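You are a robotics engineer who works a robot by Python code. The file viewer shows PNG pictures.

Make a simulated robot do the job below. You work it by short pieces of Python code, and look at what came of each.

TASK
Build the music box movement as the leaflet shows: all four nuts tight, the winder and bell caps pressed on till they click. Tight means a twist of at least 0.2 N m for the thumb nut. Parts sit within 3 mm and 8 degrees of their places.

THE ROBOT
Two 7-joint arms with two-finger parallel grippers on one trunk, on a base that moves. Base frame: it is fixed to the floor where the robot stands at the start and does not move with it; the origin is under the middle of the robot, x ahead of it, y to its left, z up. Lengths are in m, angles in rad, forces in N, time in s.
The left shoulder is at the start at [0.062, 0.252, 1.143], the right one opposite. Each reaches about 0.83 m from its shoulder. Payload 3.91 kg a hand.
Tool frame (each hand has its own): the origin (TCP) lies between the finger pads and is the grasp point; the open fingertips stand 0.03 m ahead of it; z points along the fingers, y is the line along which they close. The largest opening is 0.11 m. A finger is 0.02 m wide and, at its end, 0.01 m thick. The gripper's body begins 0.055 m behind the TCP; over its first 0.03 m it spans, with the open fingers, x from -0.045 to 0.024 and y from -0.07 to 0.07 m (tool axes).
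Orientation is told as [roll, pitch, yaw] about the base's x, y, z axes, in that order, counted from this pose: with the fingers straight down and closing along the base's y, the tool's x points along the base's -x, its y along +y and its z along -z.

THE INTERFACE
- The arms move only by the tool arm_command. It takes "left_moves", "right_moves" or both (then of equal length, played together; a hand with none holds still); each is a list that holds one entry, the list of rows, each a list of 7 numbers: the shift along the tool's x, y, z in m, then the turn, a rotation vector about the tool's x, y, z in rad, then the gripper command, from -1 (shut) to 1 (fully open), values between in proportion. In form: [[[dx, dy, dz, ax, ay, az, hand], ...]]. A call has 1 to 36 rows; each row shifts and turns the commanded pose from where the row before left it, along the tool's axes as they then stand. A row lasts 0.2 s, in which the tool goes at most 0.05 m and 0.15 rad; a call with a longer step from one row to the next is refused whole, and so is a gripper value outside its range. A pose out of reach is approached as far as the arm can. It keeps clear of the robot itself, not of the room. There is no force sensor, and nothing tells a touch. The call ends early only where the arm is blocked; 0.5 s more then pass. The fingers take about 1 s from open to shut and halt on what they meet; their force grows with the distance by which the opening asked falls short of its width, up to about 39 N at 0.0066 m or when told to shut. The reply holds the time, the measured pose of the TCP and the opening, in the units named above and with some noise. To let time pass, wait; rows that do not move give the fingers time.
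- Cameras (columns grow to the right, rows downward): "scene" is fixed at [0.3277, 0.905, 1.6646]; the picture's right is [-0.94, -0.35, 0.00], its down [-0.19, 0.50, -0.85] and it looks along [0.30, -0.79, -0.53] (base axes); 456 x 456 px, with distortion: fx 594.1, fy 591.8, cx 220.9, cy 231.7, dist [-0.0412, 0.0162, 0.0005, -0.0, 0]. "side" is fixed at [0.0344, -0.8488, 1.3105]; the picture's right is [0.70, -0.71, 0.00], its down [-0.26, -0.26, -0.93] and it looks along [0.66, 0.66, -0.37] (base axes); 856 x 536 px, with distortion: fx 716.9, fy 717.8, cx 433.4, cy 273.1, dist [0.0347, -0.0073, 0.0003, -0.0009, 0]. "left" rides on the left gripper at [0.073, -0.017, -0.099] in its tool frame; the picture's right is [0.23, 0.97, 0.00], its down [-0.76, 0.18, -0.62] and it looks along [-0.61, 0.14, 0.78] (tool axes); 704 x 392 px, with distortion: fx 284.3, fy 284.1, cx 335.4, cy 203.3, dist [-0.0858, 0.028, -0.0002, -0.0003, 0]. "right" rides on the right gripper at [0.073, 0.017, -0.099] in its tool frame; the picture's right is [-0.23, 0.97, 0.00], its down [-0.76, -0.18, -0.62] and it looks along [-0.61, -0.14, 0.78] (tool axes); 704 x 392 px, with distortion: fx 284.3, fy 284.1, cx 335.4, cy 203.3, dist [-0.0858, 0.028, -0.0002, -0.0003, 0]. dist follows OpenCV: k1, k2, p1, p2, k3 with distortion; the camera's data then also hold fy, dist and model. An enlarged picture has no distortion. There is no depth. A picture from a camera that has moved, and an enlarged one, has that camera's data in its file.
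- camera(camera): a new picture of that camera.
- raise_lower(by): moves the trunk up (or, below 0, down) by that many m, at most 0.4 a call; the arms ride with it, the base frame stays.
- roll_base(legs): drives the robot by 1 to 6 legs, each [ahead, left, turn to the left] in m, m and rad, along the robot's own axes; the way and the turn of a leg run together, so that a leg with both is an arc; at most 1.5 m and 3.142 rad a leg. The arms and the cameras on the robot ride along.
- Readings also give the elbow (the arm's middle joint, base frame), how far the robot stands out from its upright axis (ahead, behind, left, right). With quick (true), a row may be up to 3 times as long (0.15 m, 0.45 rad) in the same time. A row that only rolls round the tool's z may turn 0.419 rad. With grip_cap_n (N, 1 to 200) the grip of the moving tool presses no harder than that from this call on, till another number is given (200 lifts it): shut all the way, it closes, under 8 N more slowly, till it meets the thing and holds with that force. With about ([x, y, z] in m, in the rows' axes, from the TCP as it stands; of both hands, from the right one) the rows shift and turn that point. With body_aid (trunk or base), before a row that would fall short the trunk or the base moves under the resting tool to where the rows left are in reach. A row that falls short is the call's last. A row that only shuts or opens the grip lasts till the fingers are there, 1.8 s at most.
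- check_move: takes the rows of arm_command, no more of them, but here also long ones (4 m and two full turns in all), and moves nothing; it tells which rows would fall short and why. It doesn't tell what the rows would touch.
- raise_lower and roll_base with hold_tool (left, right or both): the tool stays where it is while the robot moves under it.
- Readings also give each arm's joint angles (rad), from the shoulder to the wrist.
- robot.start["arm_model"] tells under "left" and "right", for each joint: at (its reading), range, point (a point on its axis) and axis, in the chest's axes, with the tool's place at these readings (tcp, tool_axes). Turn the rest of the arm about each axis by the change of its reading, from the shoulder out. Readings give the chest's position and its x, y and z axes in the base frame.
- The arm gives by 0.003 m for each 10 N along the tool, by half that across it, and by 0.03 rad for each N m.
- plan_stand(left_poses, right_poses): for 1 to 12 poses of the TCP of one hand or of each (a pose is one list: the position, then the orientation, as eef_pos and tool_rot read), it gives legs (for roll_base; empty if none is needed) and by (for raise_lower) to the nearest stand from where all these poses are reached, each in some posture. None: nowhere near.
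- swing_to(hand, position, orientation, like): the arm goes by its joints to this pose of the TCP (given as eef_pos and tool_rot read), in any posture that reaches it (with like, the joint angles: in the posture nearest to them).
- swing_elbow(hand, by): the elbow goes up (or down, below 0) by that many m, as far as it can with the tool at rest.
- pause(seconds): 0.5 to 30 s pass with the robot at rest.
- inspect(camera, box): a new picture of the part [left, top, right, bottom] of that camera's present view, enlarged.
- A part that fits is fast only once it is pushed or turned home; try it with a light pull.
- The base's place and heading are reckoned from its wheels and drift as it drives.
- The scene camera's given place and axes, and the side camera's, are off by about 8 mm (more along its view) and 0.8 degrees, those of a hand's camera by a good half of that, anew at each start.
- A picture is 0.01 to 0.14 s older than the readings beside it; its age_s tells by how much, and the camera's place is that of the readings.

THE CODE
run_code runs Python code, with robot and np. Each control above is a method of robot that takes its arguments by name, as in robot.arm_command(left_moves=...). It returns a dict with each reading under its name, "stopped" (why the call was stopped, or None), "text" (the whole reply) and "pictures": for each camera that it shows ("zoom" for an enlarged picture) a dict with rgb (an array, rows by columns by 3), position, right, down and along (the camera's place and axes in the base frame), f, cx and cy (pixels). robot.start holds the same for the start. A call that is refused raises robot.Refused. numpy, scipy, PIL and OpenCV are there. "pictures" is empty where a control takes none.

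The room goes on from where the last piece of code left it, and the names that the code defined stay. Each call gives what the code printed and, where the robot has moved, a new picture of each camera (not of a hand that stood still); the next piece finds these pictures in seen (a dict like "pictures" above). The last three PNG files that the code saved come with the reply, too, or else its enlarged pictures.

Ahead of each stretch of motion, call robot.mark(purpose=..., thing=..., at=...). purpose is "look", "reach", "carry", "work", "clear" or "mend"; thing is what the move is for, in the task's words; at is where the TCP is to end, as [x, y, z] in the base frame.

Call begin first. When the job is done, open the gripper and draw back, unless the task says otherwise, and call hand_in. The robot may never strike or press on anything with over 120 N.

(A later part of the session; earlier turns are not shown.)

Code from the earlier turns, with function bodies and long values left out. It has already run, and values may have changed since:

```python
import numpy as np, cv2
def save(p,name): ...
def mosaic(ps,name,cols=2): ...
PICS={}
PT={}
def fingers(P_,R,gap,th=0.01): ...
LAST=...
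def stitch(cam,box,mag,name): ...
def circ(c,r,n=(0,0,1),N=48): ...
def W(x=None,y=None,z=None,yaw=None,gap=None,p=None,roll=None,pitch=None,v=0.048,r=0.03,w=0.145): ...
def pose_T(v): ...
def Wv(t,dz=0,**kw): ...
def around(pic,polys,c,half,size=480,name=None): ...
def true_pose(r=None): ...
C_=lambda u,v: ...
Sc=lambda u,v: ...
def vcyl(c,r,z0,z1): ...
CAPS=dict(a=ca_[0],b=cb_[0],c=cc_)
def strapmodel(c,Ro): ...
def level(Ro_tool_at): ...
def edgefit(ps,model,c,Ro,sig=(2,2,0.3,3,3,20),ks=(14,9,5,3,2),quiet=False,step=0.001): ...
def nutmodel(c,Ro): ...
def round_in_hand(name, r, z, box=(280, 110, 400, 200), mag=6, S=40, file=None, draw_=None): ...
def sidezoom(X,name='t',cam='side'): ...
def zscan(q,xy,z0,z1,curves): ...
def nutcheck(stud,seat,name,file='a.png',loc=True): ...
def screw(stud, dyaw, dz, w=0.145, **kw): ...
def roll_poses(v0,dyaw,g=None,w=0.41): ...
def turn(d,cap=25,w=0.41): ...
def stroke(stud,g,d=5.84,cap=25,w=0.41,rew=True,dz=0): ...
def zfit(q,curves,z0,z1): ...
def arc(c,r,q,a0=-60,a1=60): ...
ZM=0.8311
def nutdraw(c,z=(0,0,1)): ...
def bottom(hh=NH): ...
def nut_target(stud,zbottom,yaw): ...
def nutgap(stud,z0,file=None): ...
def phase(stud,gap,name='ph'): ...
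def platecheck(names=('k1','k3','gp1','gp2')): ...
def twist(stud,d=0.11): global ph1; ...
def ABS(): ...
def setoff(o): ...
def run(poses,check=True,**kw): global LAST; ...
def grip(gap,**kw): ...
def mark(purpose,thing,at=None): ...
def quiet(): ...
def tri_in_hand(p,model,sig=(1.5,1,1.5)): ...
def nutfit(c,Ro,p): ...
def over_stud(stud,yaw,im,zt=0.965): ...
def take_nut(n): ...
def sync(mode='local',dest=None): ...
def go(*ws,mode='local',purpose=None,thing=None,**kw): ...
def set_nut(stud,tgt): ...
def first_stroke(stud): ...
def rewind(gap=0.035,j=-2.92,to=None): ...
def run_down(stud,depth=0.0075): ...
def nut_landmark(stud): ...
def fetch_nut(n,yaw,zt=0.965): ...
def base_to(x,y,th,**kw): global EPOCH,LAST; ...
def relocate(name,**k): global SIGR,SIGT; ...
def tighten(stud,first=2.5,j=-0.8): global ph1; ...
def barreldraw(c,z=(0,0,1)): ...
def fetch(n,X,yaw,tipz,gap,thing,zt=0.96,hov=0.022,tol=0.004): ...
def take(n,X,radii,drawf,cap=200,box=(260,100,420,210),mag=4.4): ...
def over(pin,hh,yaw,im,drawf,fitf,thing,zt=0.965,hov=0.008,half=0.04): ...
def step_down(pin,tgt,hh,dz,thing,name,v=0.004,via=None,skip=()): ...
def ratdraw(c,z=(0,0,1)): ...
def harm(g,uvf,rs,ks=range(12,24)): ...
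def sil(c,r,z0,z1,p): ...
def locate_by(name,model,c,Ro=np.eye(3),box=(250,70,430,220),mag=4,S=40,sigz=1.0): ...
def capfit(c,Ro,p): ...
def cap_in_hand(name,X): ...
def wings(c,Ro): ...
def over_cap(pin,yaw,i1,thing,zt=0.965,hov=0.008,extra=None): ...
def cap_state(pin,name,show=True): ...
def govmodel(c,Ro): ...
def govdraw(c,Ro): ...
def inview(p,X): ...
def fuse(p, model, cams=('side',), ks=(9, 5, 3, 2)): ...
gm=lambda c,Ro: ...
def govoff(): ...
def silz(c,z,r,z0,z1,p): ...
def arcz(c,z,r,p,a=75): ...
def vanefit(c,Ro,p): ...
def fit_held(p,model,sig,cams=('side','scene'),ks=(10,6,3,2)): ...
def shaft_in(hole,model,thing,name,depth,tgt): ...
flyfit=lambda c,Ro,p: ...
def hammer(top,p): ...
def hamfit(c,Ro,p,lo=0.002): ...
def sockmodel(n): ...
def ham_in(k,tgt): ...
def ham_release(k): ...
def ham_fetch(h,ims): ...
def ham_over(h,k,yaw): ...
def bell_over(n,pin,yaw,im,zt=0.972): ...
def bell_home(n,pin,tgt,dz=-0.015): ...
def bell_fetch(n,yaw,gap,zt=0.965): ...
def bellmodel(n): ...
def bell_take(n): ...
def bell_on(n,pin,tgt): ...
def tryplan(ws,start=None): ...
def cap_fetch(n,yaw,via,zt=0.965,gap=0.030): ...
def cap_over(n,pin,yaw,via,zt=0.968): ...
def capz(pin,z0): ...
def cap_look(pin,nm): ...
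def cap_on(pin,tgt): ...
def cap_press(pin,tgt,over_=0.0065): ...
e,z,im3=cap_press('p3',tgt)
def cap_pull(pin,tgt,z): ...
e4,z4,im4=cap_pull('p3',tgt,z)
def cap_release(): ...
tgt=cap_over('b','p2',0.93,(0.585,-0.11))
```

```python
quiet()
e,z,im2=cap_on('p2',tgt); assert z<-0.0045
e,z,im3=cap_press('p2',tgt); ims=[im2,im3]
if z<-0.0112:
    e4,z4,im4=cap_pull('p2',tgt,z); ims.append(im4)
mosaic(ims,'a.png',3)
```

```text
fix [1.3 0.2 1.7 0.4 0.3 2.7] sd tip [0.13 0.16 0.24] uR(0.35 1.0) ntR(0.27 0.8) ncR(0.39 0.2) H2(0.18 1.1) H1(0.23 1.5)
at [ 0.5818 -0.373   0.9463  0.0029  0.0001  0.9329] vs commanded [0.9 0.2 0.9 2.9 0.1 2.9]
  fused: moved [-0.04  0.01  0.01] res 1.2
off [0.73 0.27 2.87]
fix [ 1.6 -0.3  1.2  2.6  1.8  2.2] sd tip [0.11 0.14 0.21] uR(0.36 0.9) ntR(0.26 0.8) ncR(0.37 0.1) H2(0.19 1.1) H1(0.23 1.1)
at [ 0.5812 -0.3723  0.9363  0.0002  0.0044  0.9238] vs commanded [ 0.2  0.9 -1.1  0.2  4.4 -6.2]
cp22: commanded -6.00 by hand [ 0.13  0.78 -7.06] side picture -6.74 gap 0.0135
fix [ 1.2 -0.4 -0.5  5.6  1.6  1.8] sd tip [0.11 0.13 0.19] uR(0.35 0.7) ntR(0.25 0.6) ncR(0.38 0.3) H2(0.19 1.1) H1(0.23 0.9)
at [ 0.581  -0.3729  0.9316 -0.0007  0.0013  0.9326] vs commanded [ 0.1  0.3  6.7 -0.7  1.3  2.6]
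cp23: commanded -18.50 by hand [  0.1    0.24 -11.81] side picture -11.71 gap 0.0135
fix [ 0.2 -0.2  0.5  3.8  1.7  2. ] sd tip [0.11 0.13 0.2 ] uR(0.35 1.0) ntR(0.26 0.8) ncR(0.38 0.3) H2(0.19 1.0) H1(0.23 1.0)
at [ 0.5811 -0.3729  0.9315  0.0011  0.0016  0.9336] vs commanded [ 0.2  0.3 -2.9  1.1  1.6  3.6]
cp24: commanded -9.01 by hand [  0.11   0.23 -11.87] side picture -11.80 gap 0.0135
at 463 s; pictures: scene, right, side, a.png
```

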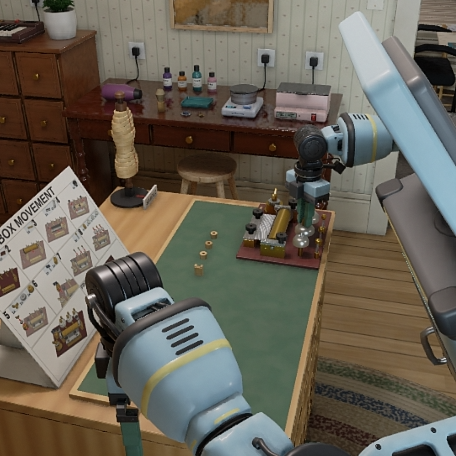

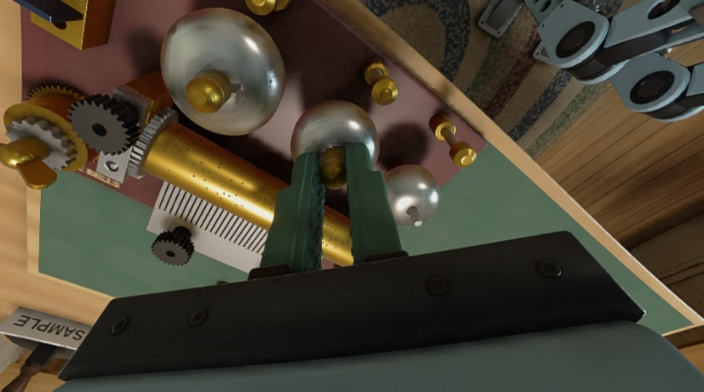

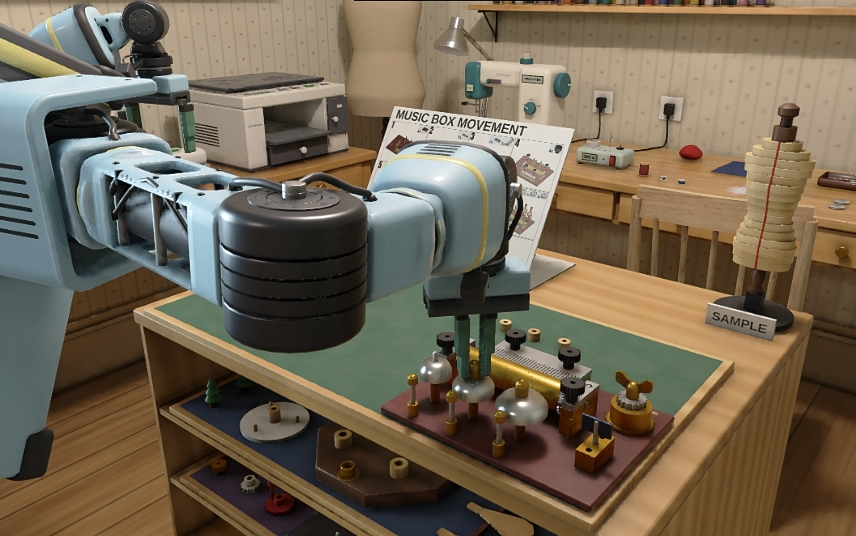

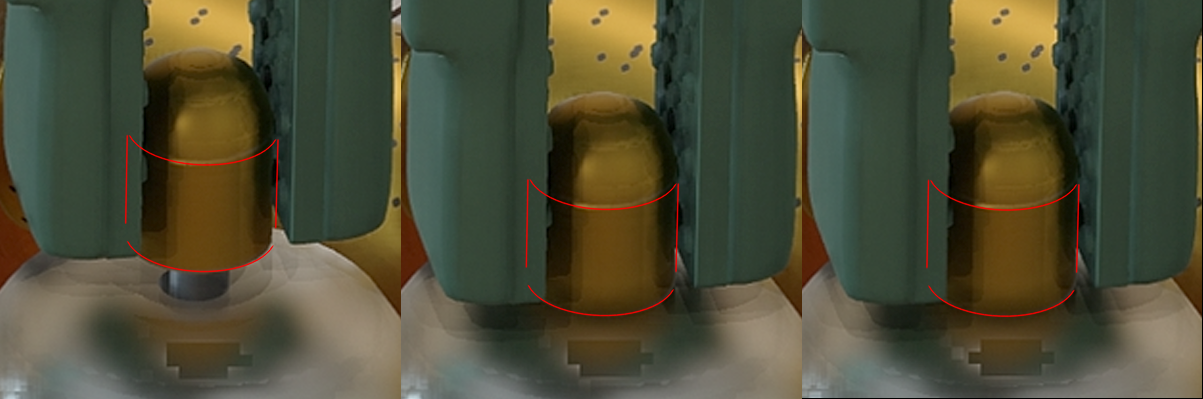

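```python
quiet()
X=np.array(CAPS['a']); P_,R=pose_T(np.r_[X[:2],ZM+0.033,0,0,0.93]); k=PICS['sd0']
M=capfit(X,np.eye(3),k)+[f for f in fingers(P_,R,0.030)]
mosaic([around(k,M,X+[0,0,0.005],0.06,700),around(PICS['sc0'],capfit(X,np.eye(3),PICS['sc0'])+fingers(P_,R,0.030),X+[0,0,0.005],0.06,700)],'a.png',2)
```

```text
at 463 s; pictures: a.png
```

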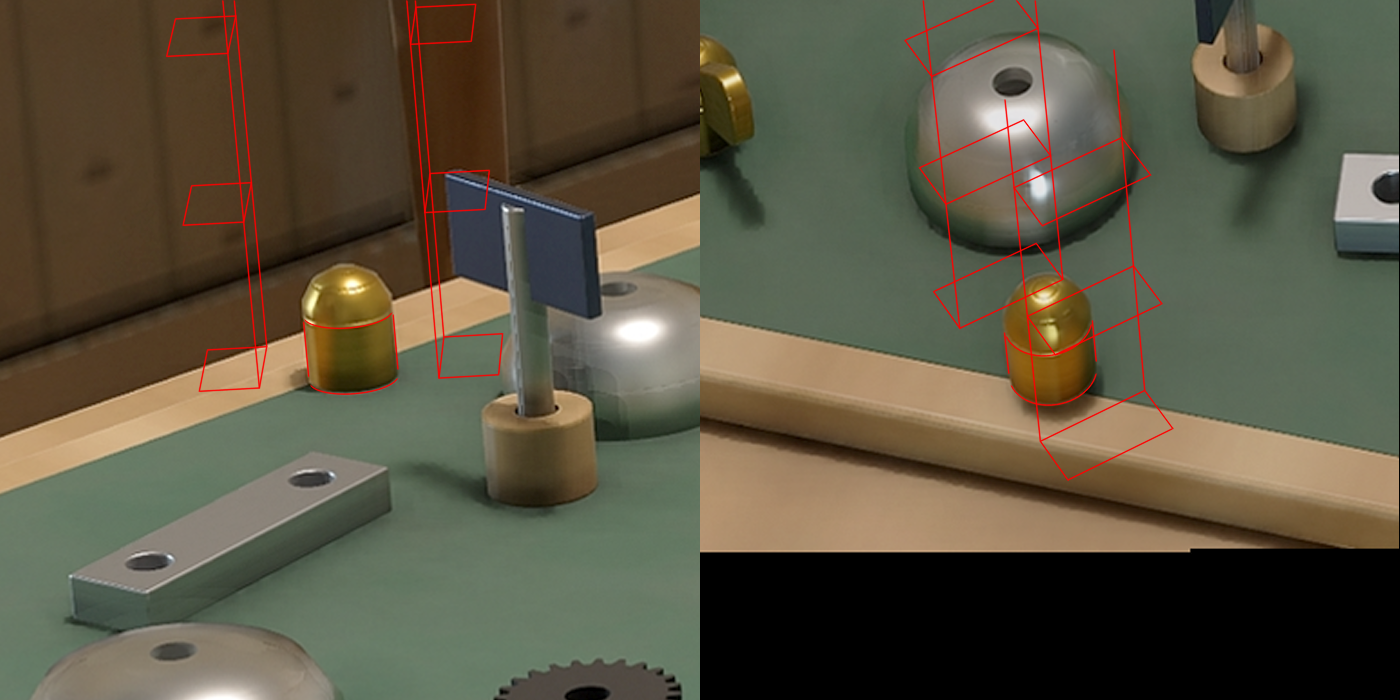

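```python
quiet()
cap_release()
def cap_fetch(n,yaw,via,zt=0.965,gap=0.030):
    X=np.array(CAPS[n]); z=ZM+0.003+0.03
    ws=[W(z=zt,r=0.02)]+([W(x=via[0],y=via[1],z=zt-0.008,r=0.08)] if via else [])+[W(p=X,z=0.94,yaw=yaw,roll=0,pitch=0,gap=gap,r=0.04),W(z=z+0.024,v=0.03)]
    go(*ws,mode='mean',purpose='reach',thing='bell cap')
    pa=locate_by('cap'+n+'a',capfit,X,box=(270,70,410,180),mag=5,S=45); ia=around(pa,capfit(X,np.eye(3),pa),X+[0,0,0.01],0.025,400); save(ia,'a.png')
    assert np.linalg.norm(true_pose()[:2]-X[:2])<0.004
    go(W(p=X,z=z,yaw=yaw,roll=0,pitch=0,v=0.015),purpose='reach',thing='bell cap')
    p=locate_by('cap'+n+'b',capfit,X,box=(270,110,410,215),mag=5,S=30)
    P_,R=pose_T(true_pose()); Q=[sidezoom(X+[0,0,0.01])]
    mosaic([ia]+[around(k,capfit(X,np.eye(3),k)+fingers(P_,R,gap),X+[0,0,0.01],0.03,400) for k in [p]+Q],'a.png',3); print(LAST['right_joint angles'])
cap_fetch('a',0.93,None,zt=0.968)
```

```text
gap 0.0279
by part: fix [ 0.2 -0.5 -0.5] score 0.24 vs commanded [-0.  -2.   1.2 -0.4  2.6 -1.5]
by part: fix [ 1.2  0.5 -0.4] score 0.27 vs commanded [ 0.5  1.  -1.3  1.   3.  -1.7]
[1.902, 0.185, -1.639, 1.169, 1.491, -1.44, 0.414]
at 469 s; pictures: scene, right, side, a.png
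```

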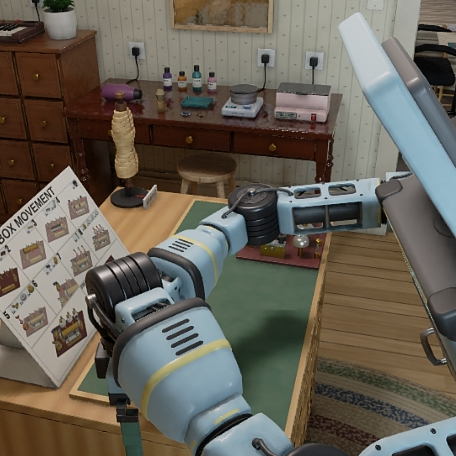

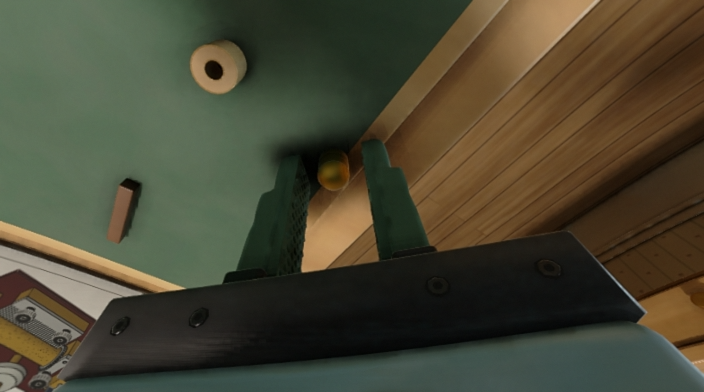

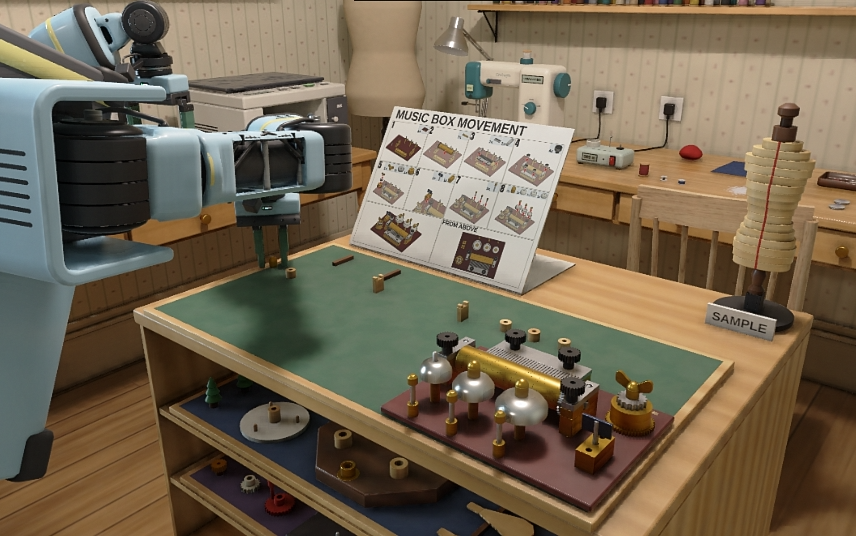

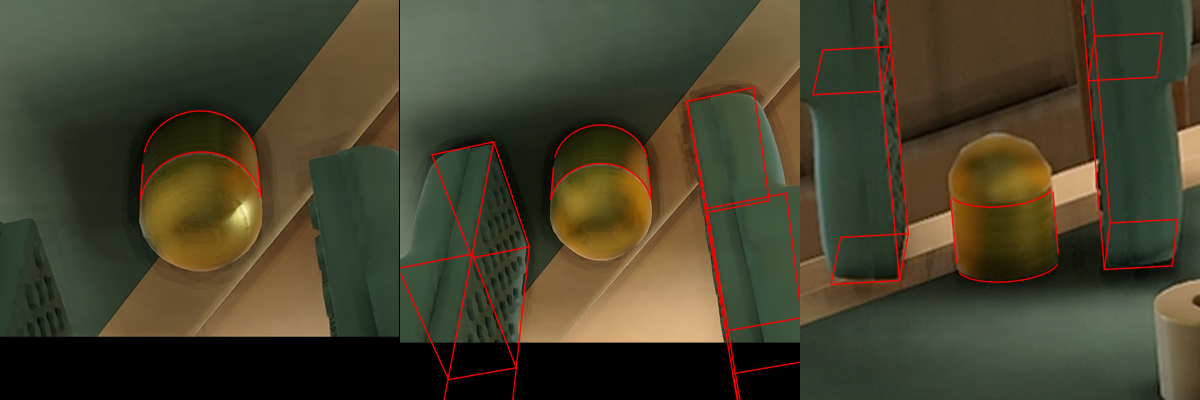

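```python
quiet()
tgt=cap_over('a','p1',0.93,(0.639,-0.06)); print(tgt)
```

```text
gap 0.0139
held at [ 0.9 -0.2 31.7]
edgefit d [-0.08 -0.36  0.   -0.    0.    0.  ] n 60 med 0.51
in hand [ 1.28 -0.15 31.68]
fix [0.8 0.6 0.7 1.  0.5 1.5] sd tip [0.13 0.18 0.4 ] uR(0.33 0.8) ncL(0.37 0.5) ncR(0.36 0.3) H2- st3(0.50 0.7) H1(0.18 0.5)
at [ 0.577  -0.3154  0.9491 -0.0007  0.0033  0.9296] vs commanded [ 0.4 -0.8  0.3 -0.7  3.3 -0.4]
edgefit d [ 0.19 -0.02 -0.48  0.   -0.   -0.  ] n 122 med 0.76
in hand [ 1.19 -0.32 32.16] axis [   1.    3. 1000.]
off [ 0.58 -0.93  7.84] q [2.075, 1.963, -1.632, 2.224, 1.545, -1.574, -0.319]
[ 0.5764 -0.3146  0.9413 -0.      0.      0.93  ]
at 473 s; pictures: scene, right, side, a.png
```

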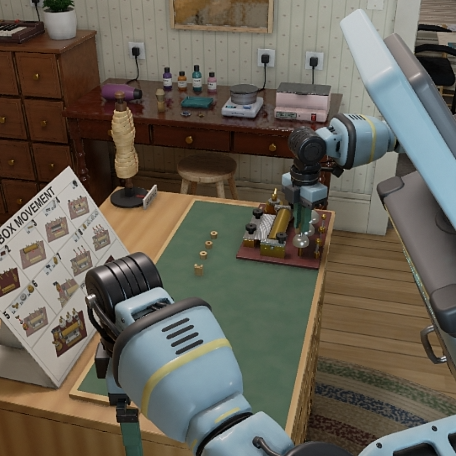

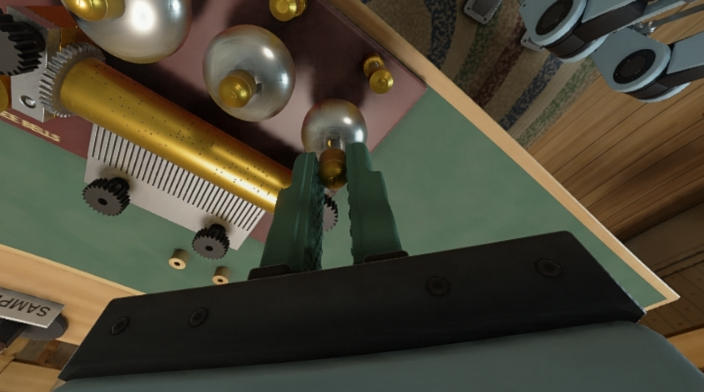

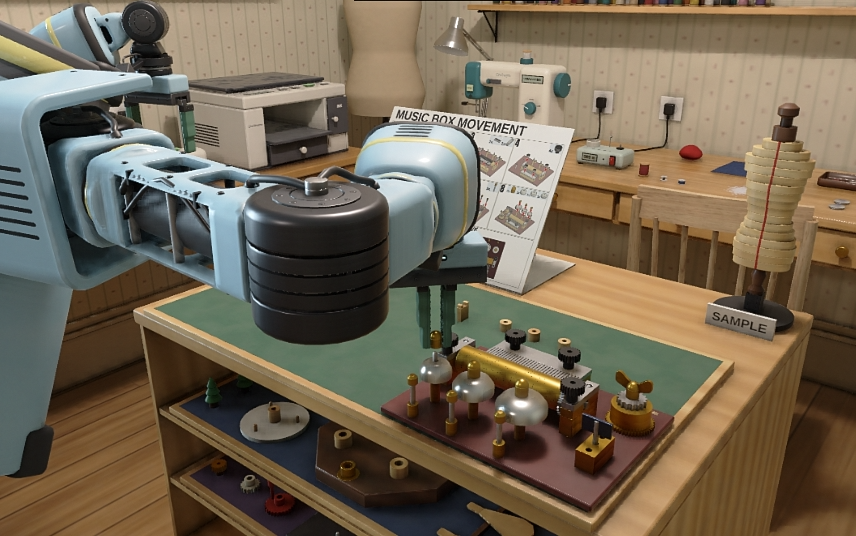

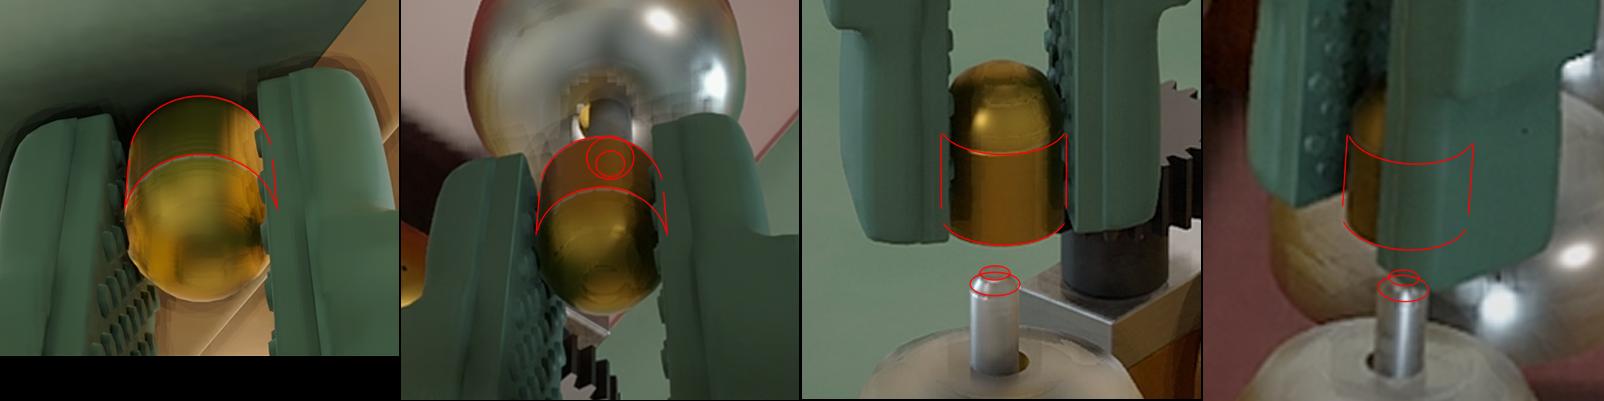

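```python
quiet()
e,z,im2=cap_on('p1',tgt); assert z<-0.0045
e,z,im3=cap_press('p1',tgt); ims=[im2,im3]
if z<-0.0112:
    e4,z4,im4=cap_pull('p1',tgt,z); ims.append(im4)
mosaic(ims,'a.png',3)
```

```text
fix [ 1.5 -0.5  0.6  0.2 -0.8  0.8] sd tip [0.12 0.1  0.35] ncL(0.37 0.1) ncR(0.35 0.3) H2(0.19 1.1) st3(0.50 0.6) H1(0.19 1.5)
at [ 0.5765 -0.3141  0.9425 -0.0014  0.0024  0.9281] vs commanded [ 0.1  0.4 -0.8 -1.4  2.4 -1.9]
  fused: moved [ 0.11 -0.13  0.13] res 3.7
off [0.23 0.22 1.37]
fix [ 0.9 -0.9  0.2  1.9  2.3  3.3] sd tip [0.09 0.08 0.29] ncL(0.37 0.6) ncR(0.35 0.5) H2(0.20 0.8) st3(0.48 0.7) H1(0.19 0.9)
at [ 0.5766 -0.3142  0.9364  0.0012  0.0031  0.9305] vs commanded [0.2 0.4 1.2 1.2 3.1 0.5]
cp12: commanded -6.00 by hand [ 0.06  0.3  -4.84] side picture -5.20 gap 0.0139
fix [ 1.   0.5 -0.6  1.8 -0.7 -0.2] sd tip [0.11 0.08 0.31] ncL(0.36 0.0) ncR(0.34 0.3) H2(0.19 1.1) st3(0.49 0.6) H1(0.19 1.5)
at [ 0.5766 -0.3143  0.9294 -0.0057 -0.0016  0.9264] vs commanded [ 0.2  0.3  6.6 -5.7 -1.6 -3.6]
cp13: commanded -18.50 by hand [  0.35   0.26 -11.88] side picture -11.69 gap 0.0139
fix [ 0.4 -0.1  0.7  1.  -1.5 -0.7] sd tip [0.12 0.09 0.32] ncL(0.36 0.2) ncR(0.36 0.4) H2(0.20 1.3) st3(0.48 0.6) H1(0.19 1.6)
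at [ 0.5766 -0.3143  0.9294 -0.0031 -0.0022  0.927 ] vs commanded [ 0.2  0.3 -2.9 -3.1 -2.2 -3. ]
cp14: commanded -8.99 by hand [  0.34   0.3  -11.92] side picture -11.64 gap 0.0139
at 478 s; pictures: scene, right, side, a.png
```

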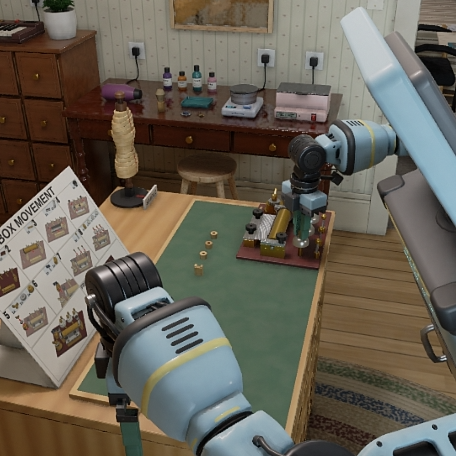

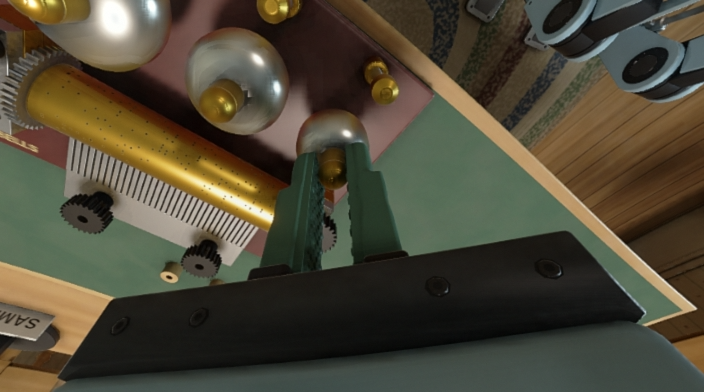

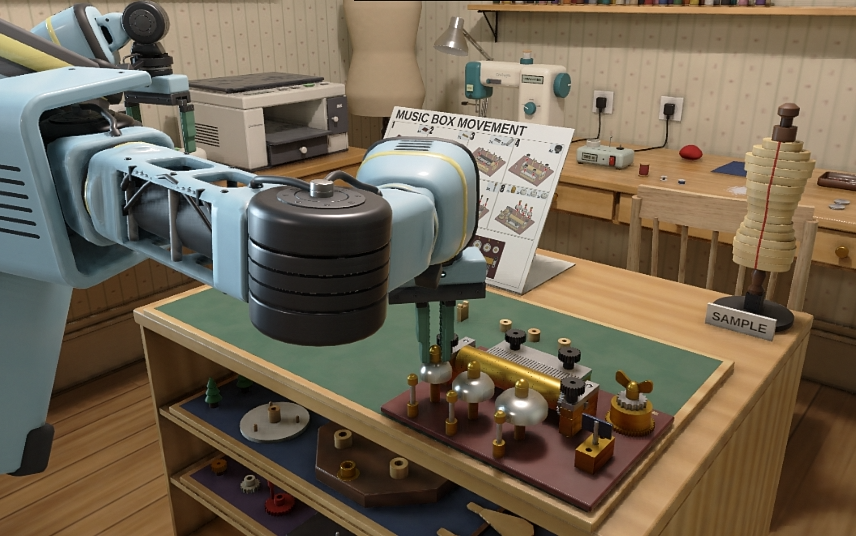

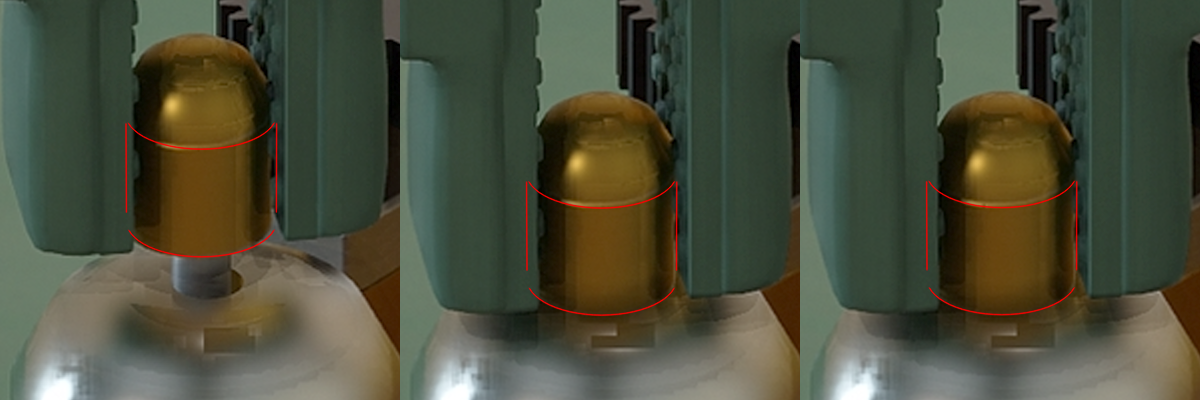

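```python
quiet()
cap_release()
go(W(z=0.975,r=0.02),W(x=0.61,y=-0.25,z=1.07,gap=0.11),mode='mean',purpose='clear',thing='music box movement')
print(LAST['right_finger_gap'])
A=stitch('side',[370,315,690,520],4.5,'fin_s'); save(A['rgb'],'a.png')
B=stitch('scene',[228,180,340,275],6,'fin_c'); save(B['rgb'],'b.png')
C=stitch('right',[20,0,500,290],2.8,'fin_r'); save(C['rgb'],'c.png')
```

```text
gap 0.0266
0.1098

Python died in this piece (out of memory, or a crash in a library). The names are as they were before it; the robot is as its last call left it.
at 480 s; pictures: scene, right, side, a.png, b.png
```

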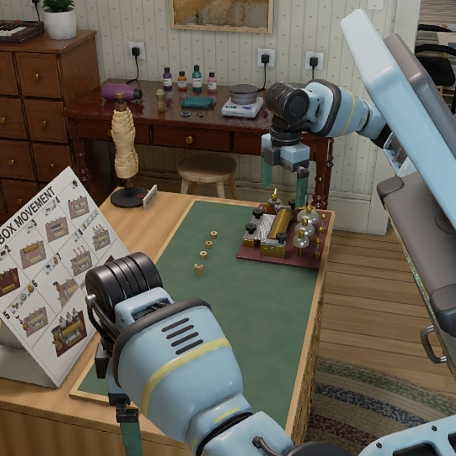

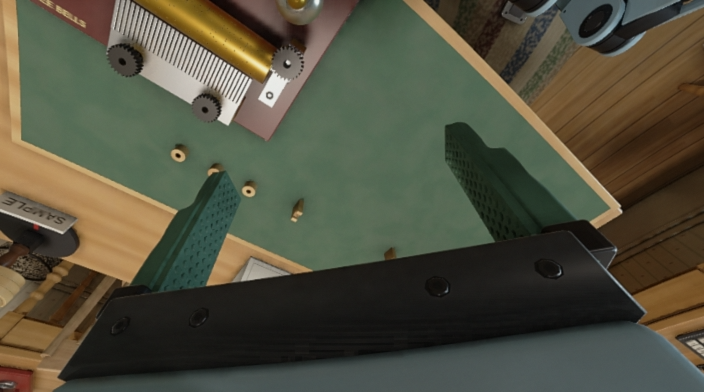

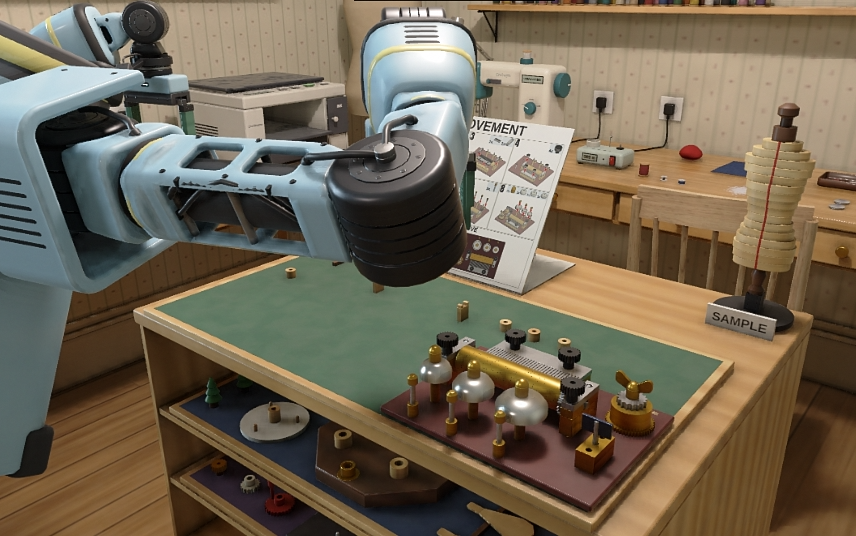

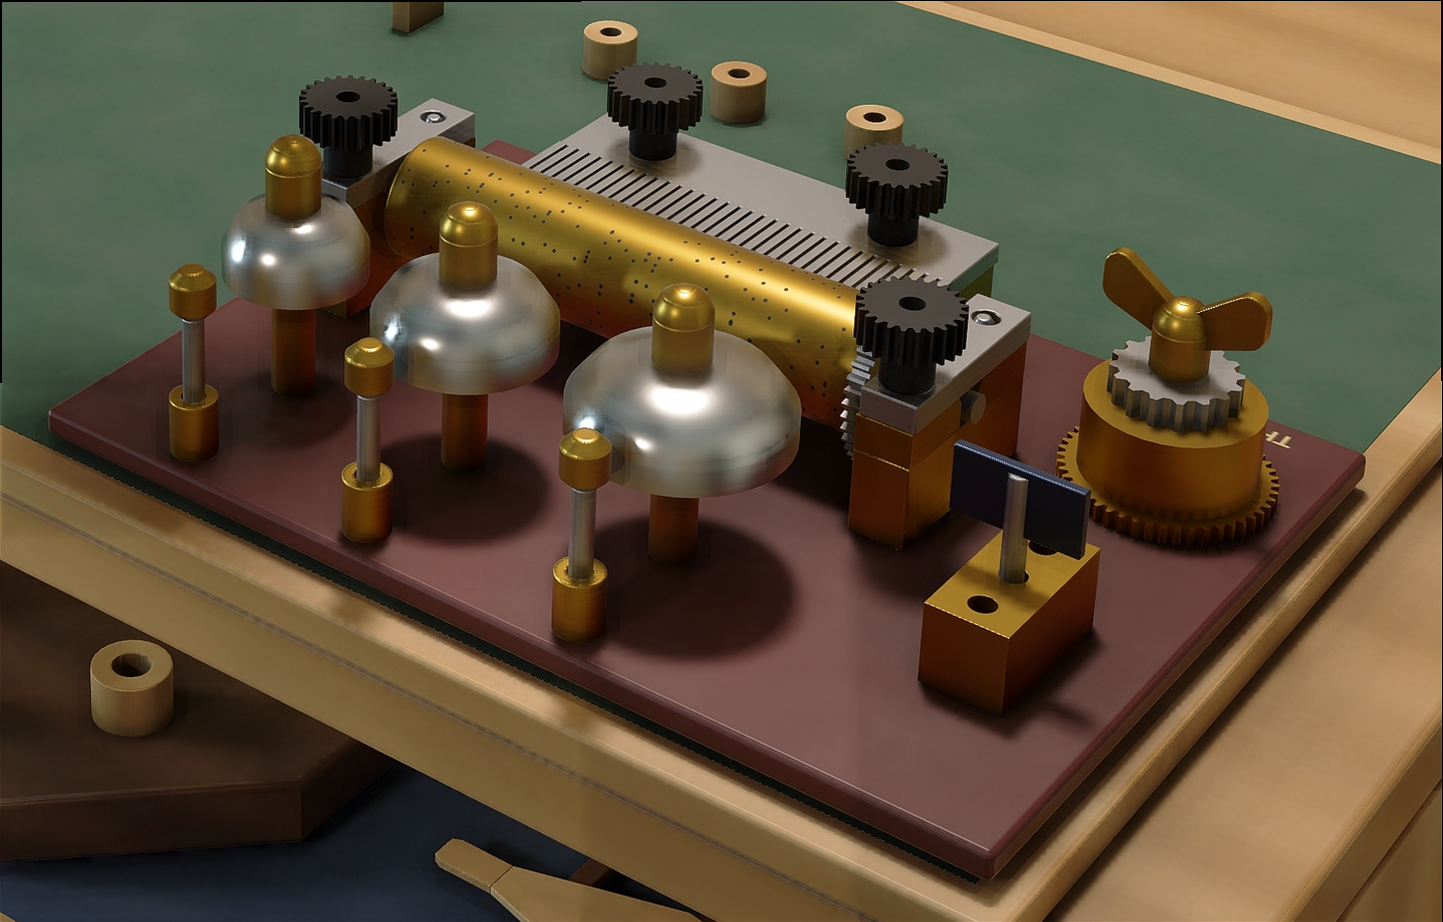

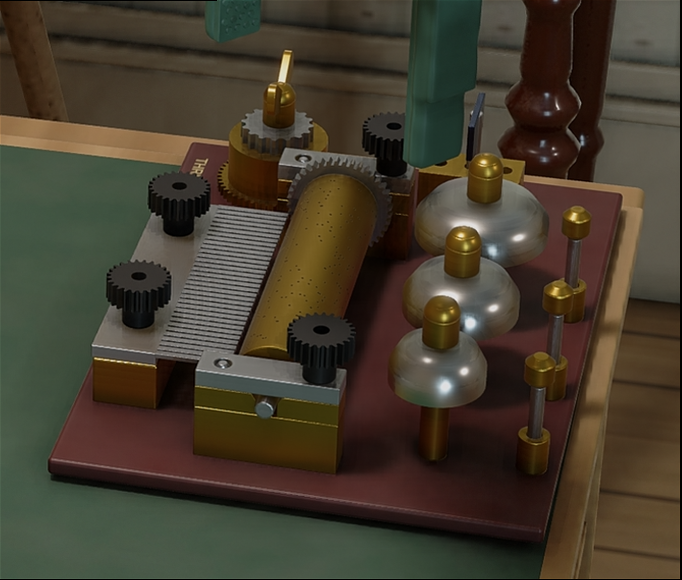

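```python
for k in list(PICS):
    if k not in ('sd0','sc0','lf'): del PICS[k]
import gc; gc.collect()
quiet()
for pin,n in (('p3','bL'),('p2','bM'),('p1','bS')):
    c,q=capz(pin,PT[pin][2]-0.012)
    m=lambda c,Ro,p:bellmodel(n)(c,Ro,p)[1:]
    Q=[sidezoom(PT[pin]-[0,0,0.022]),sidezoom(PT[pin]-[0,0,0.022],cam='scene')]
    c2,R2=edgefit(Q if n=='bS' else Q[:1],m,PT[pin]-[0,0,0.012],np.eye(3),sig=(.5,.5,1,20,20,.01),ks=(6,3,2),step=0.0007,quiet=True)
    print(n,'cap base',round((c[2]-PT[pin][2])*1000,2),'bell top',((c2-PT[pin])*1000).round(1),'tilt deg',np.degrees(np.arccos(R2[2,2])).round(1))
ims=[]
for n in ('ntL','ncL','ncR','ntR'):
    q=sidezoom(PT[n]-[0,0,0.012]); ims.append(around(q,[circ(PT[n],0.0032)],PT[n]-[0,0,0.013],0.025,360)); print(n,PT[n].round(4))
mosaic(ims,'a.png',4)
now=robot.camera(camera='side')['pictures']['side']['rgb']; old=robot.start['pictures']['side']['rgb']
save(np.concatenate([old,now],0),'b.png')
now=robot.camera(camera='scene')['pictures']['scene']['rgb']; old=robot.start['pictures']['scene']['rgb']
save(np.concatenate([old,now],1),'c.png')
```

```text
bL cap base -11.97 bell top [  0.2  -0.5 -12.3] tilt deg 0.3
bM cap base -12.06 bell top [ -0.4   0.4 -12.4] tilt deg 0.2
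bS cap base -11.73 bell top [  0.5  -0.2 -12. ] tilt deg 0.3
ntL [ 0.6204 -0.294   0.9061]
ncL [ 0.71   -0.3324  0.8921]
ncR [ 0.7167 -0.4121  0.8922]
ntR [ 0.6354 -0.4711  0.9061]
at 480 s; pictures: a.png, b.png, c.png
```

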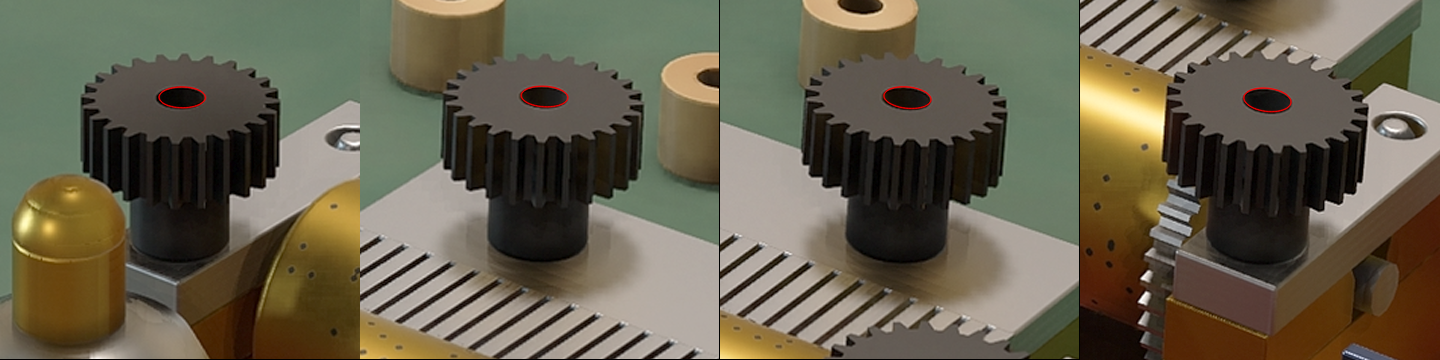

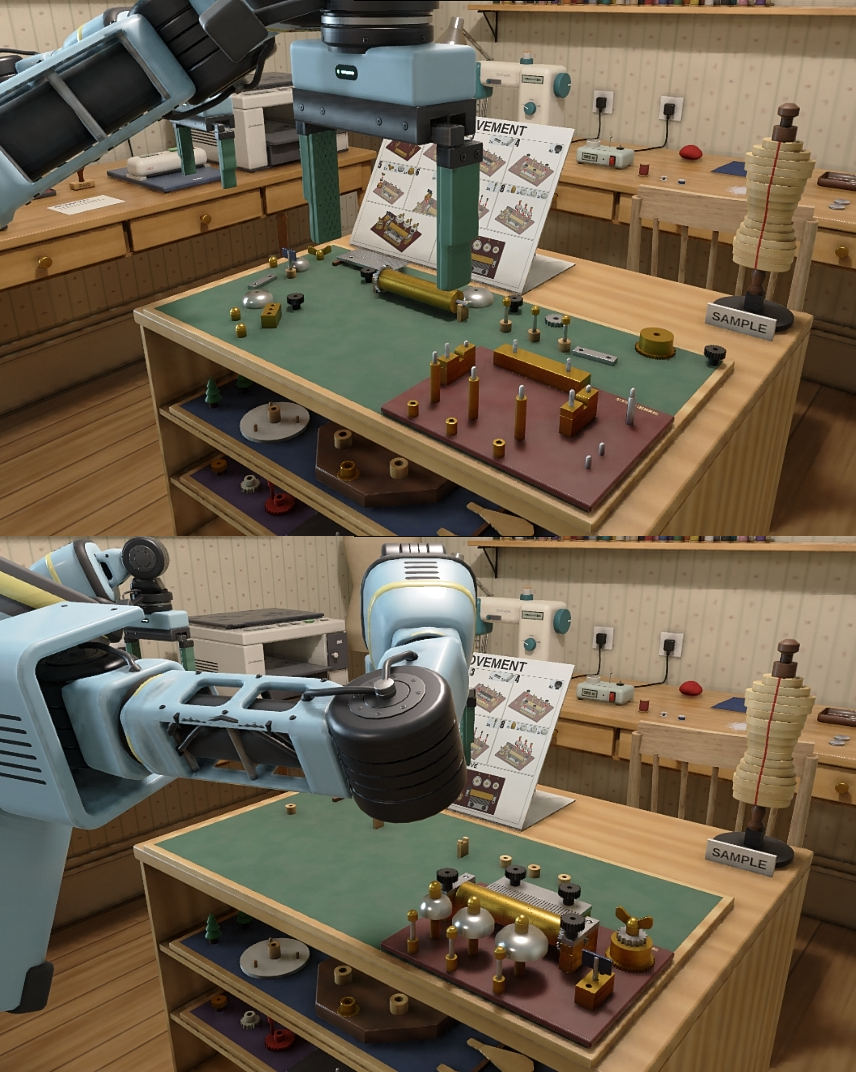

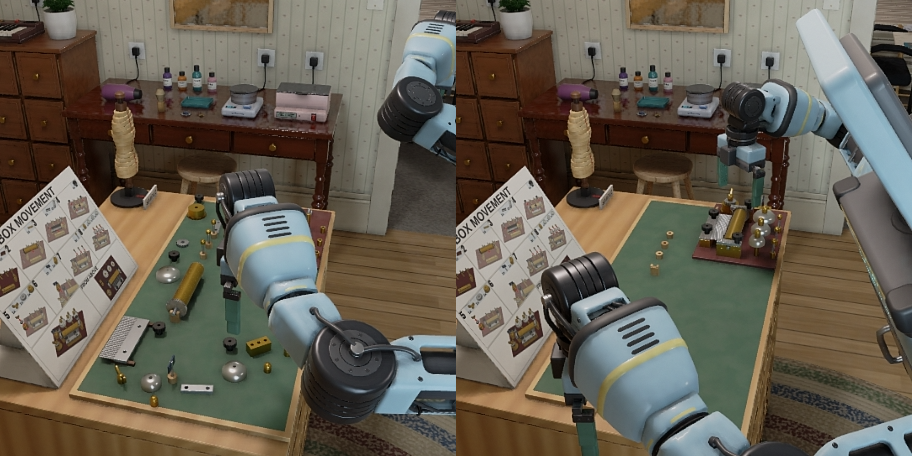

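Request:
hand_in()

```text
Handed in.
```

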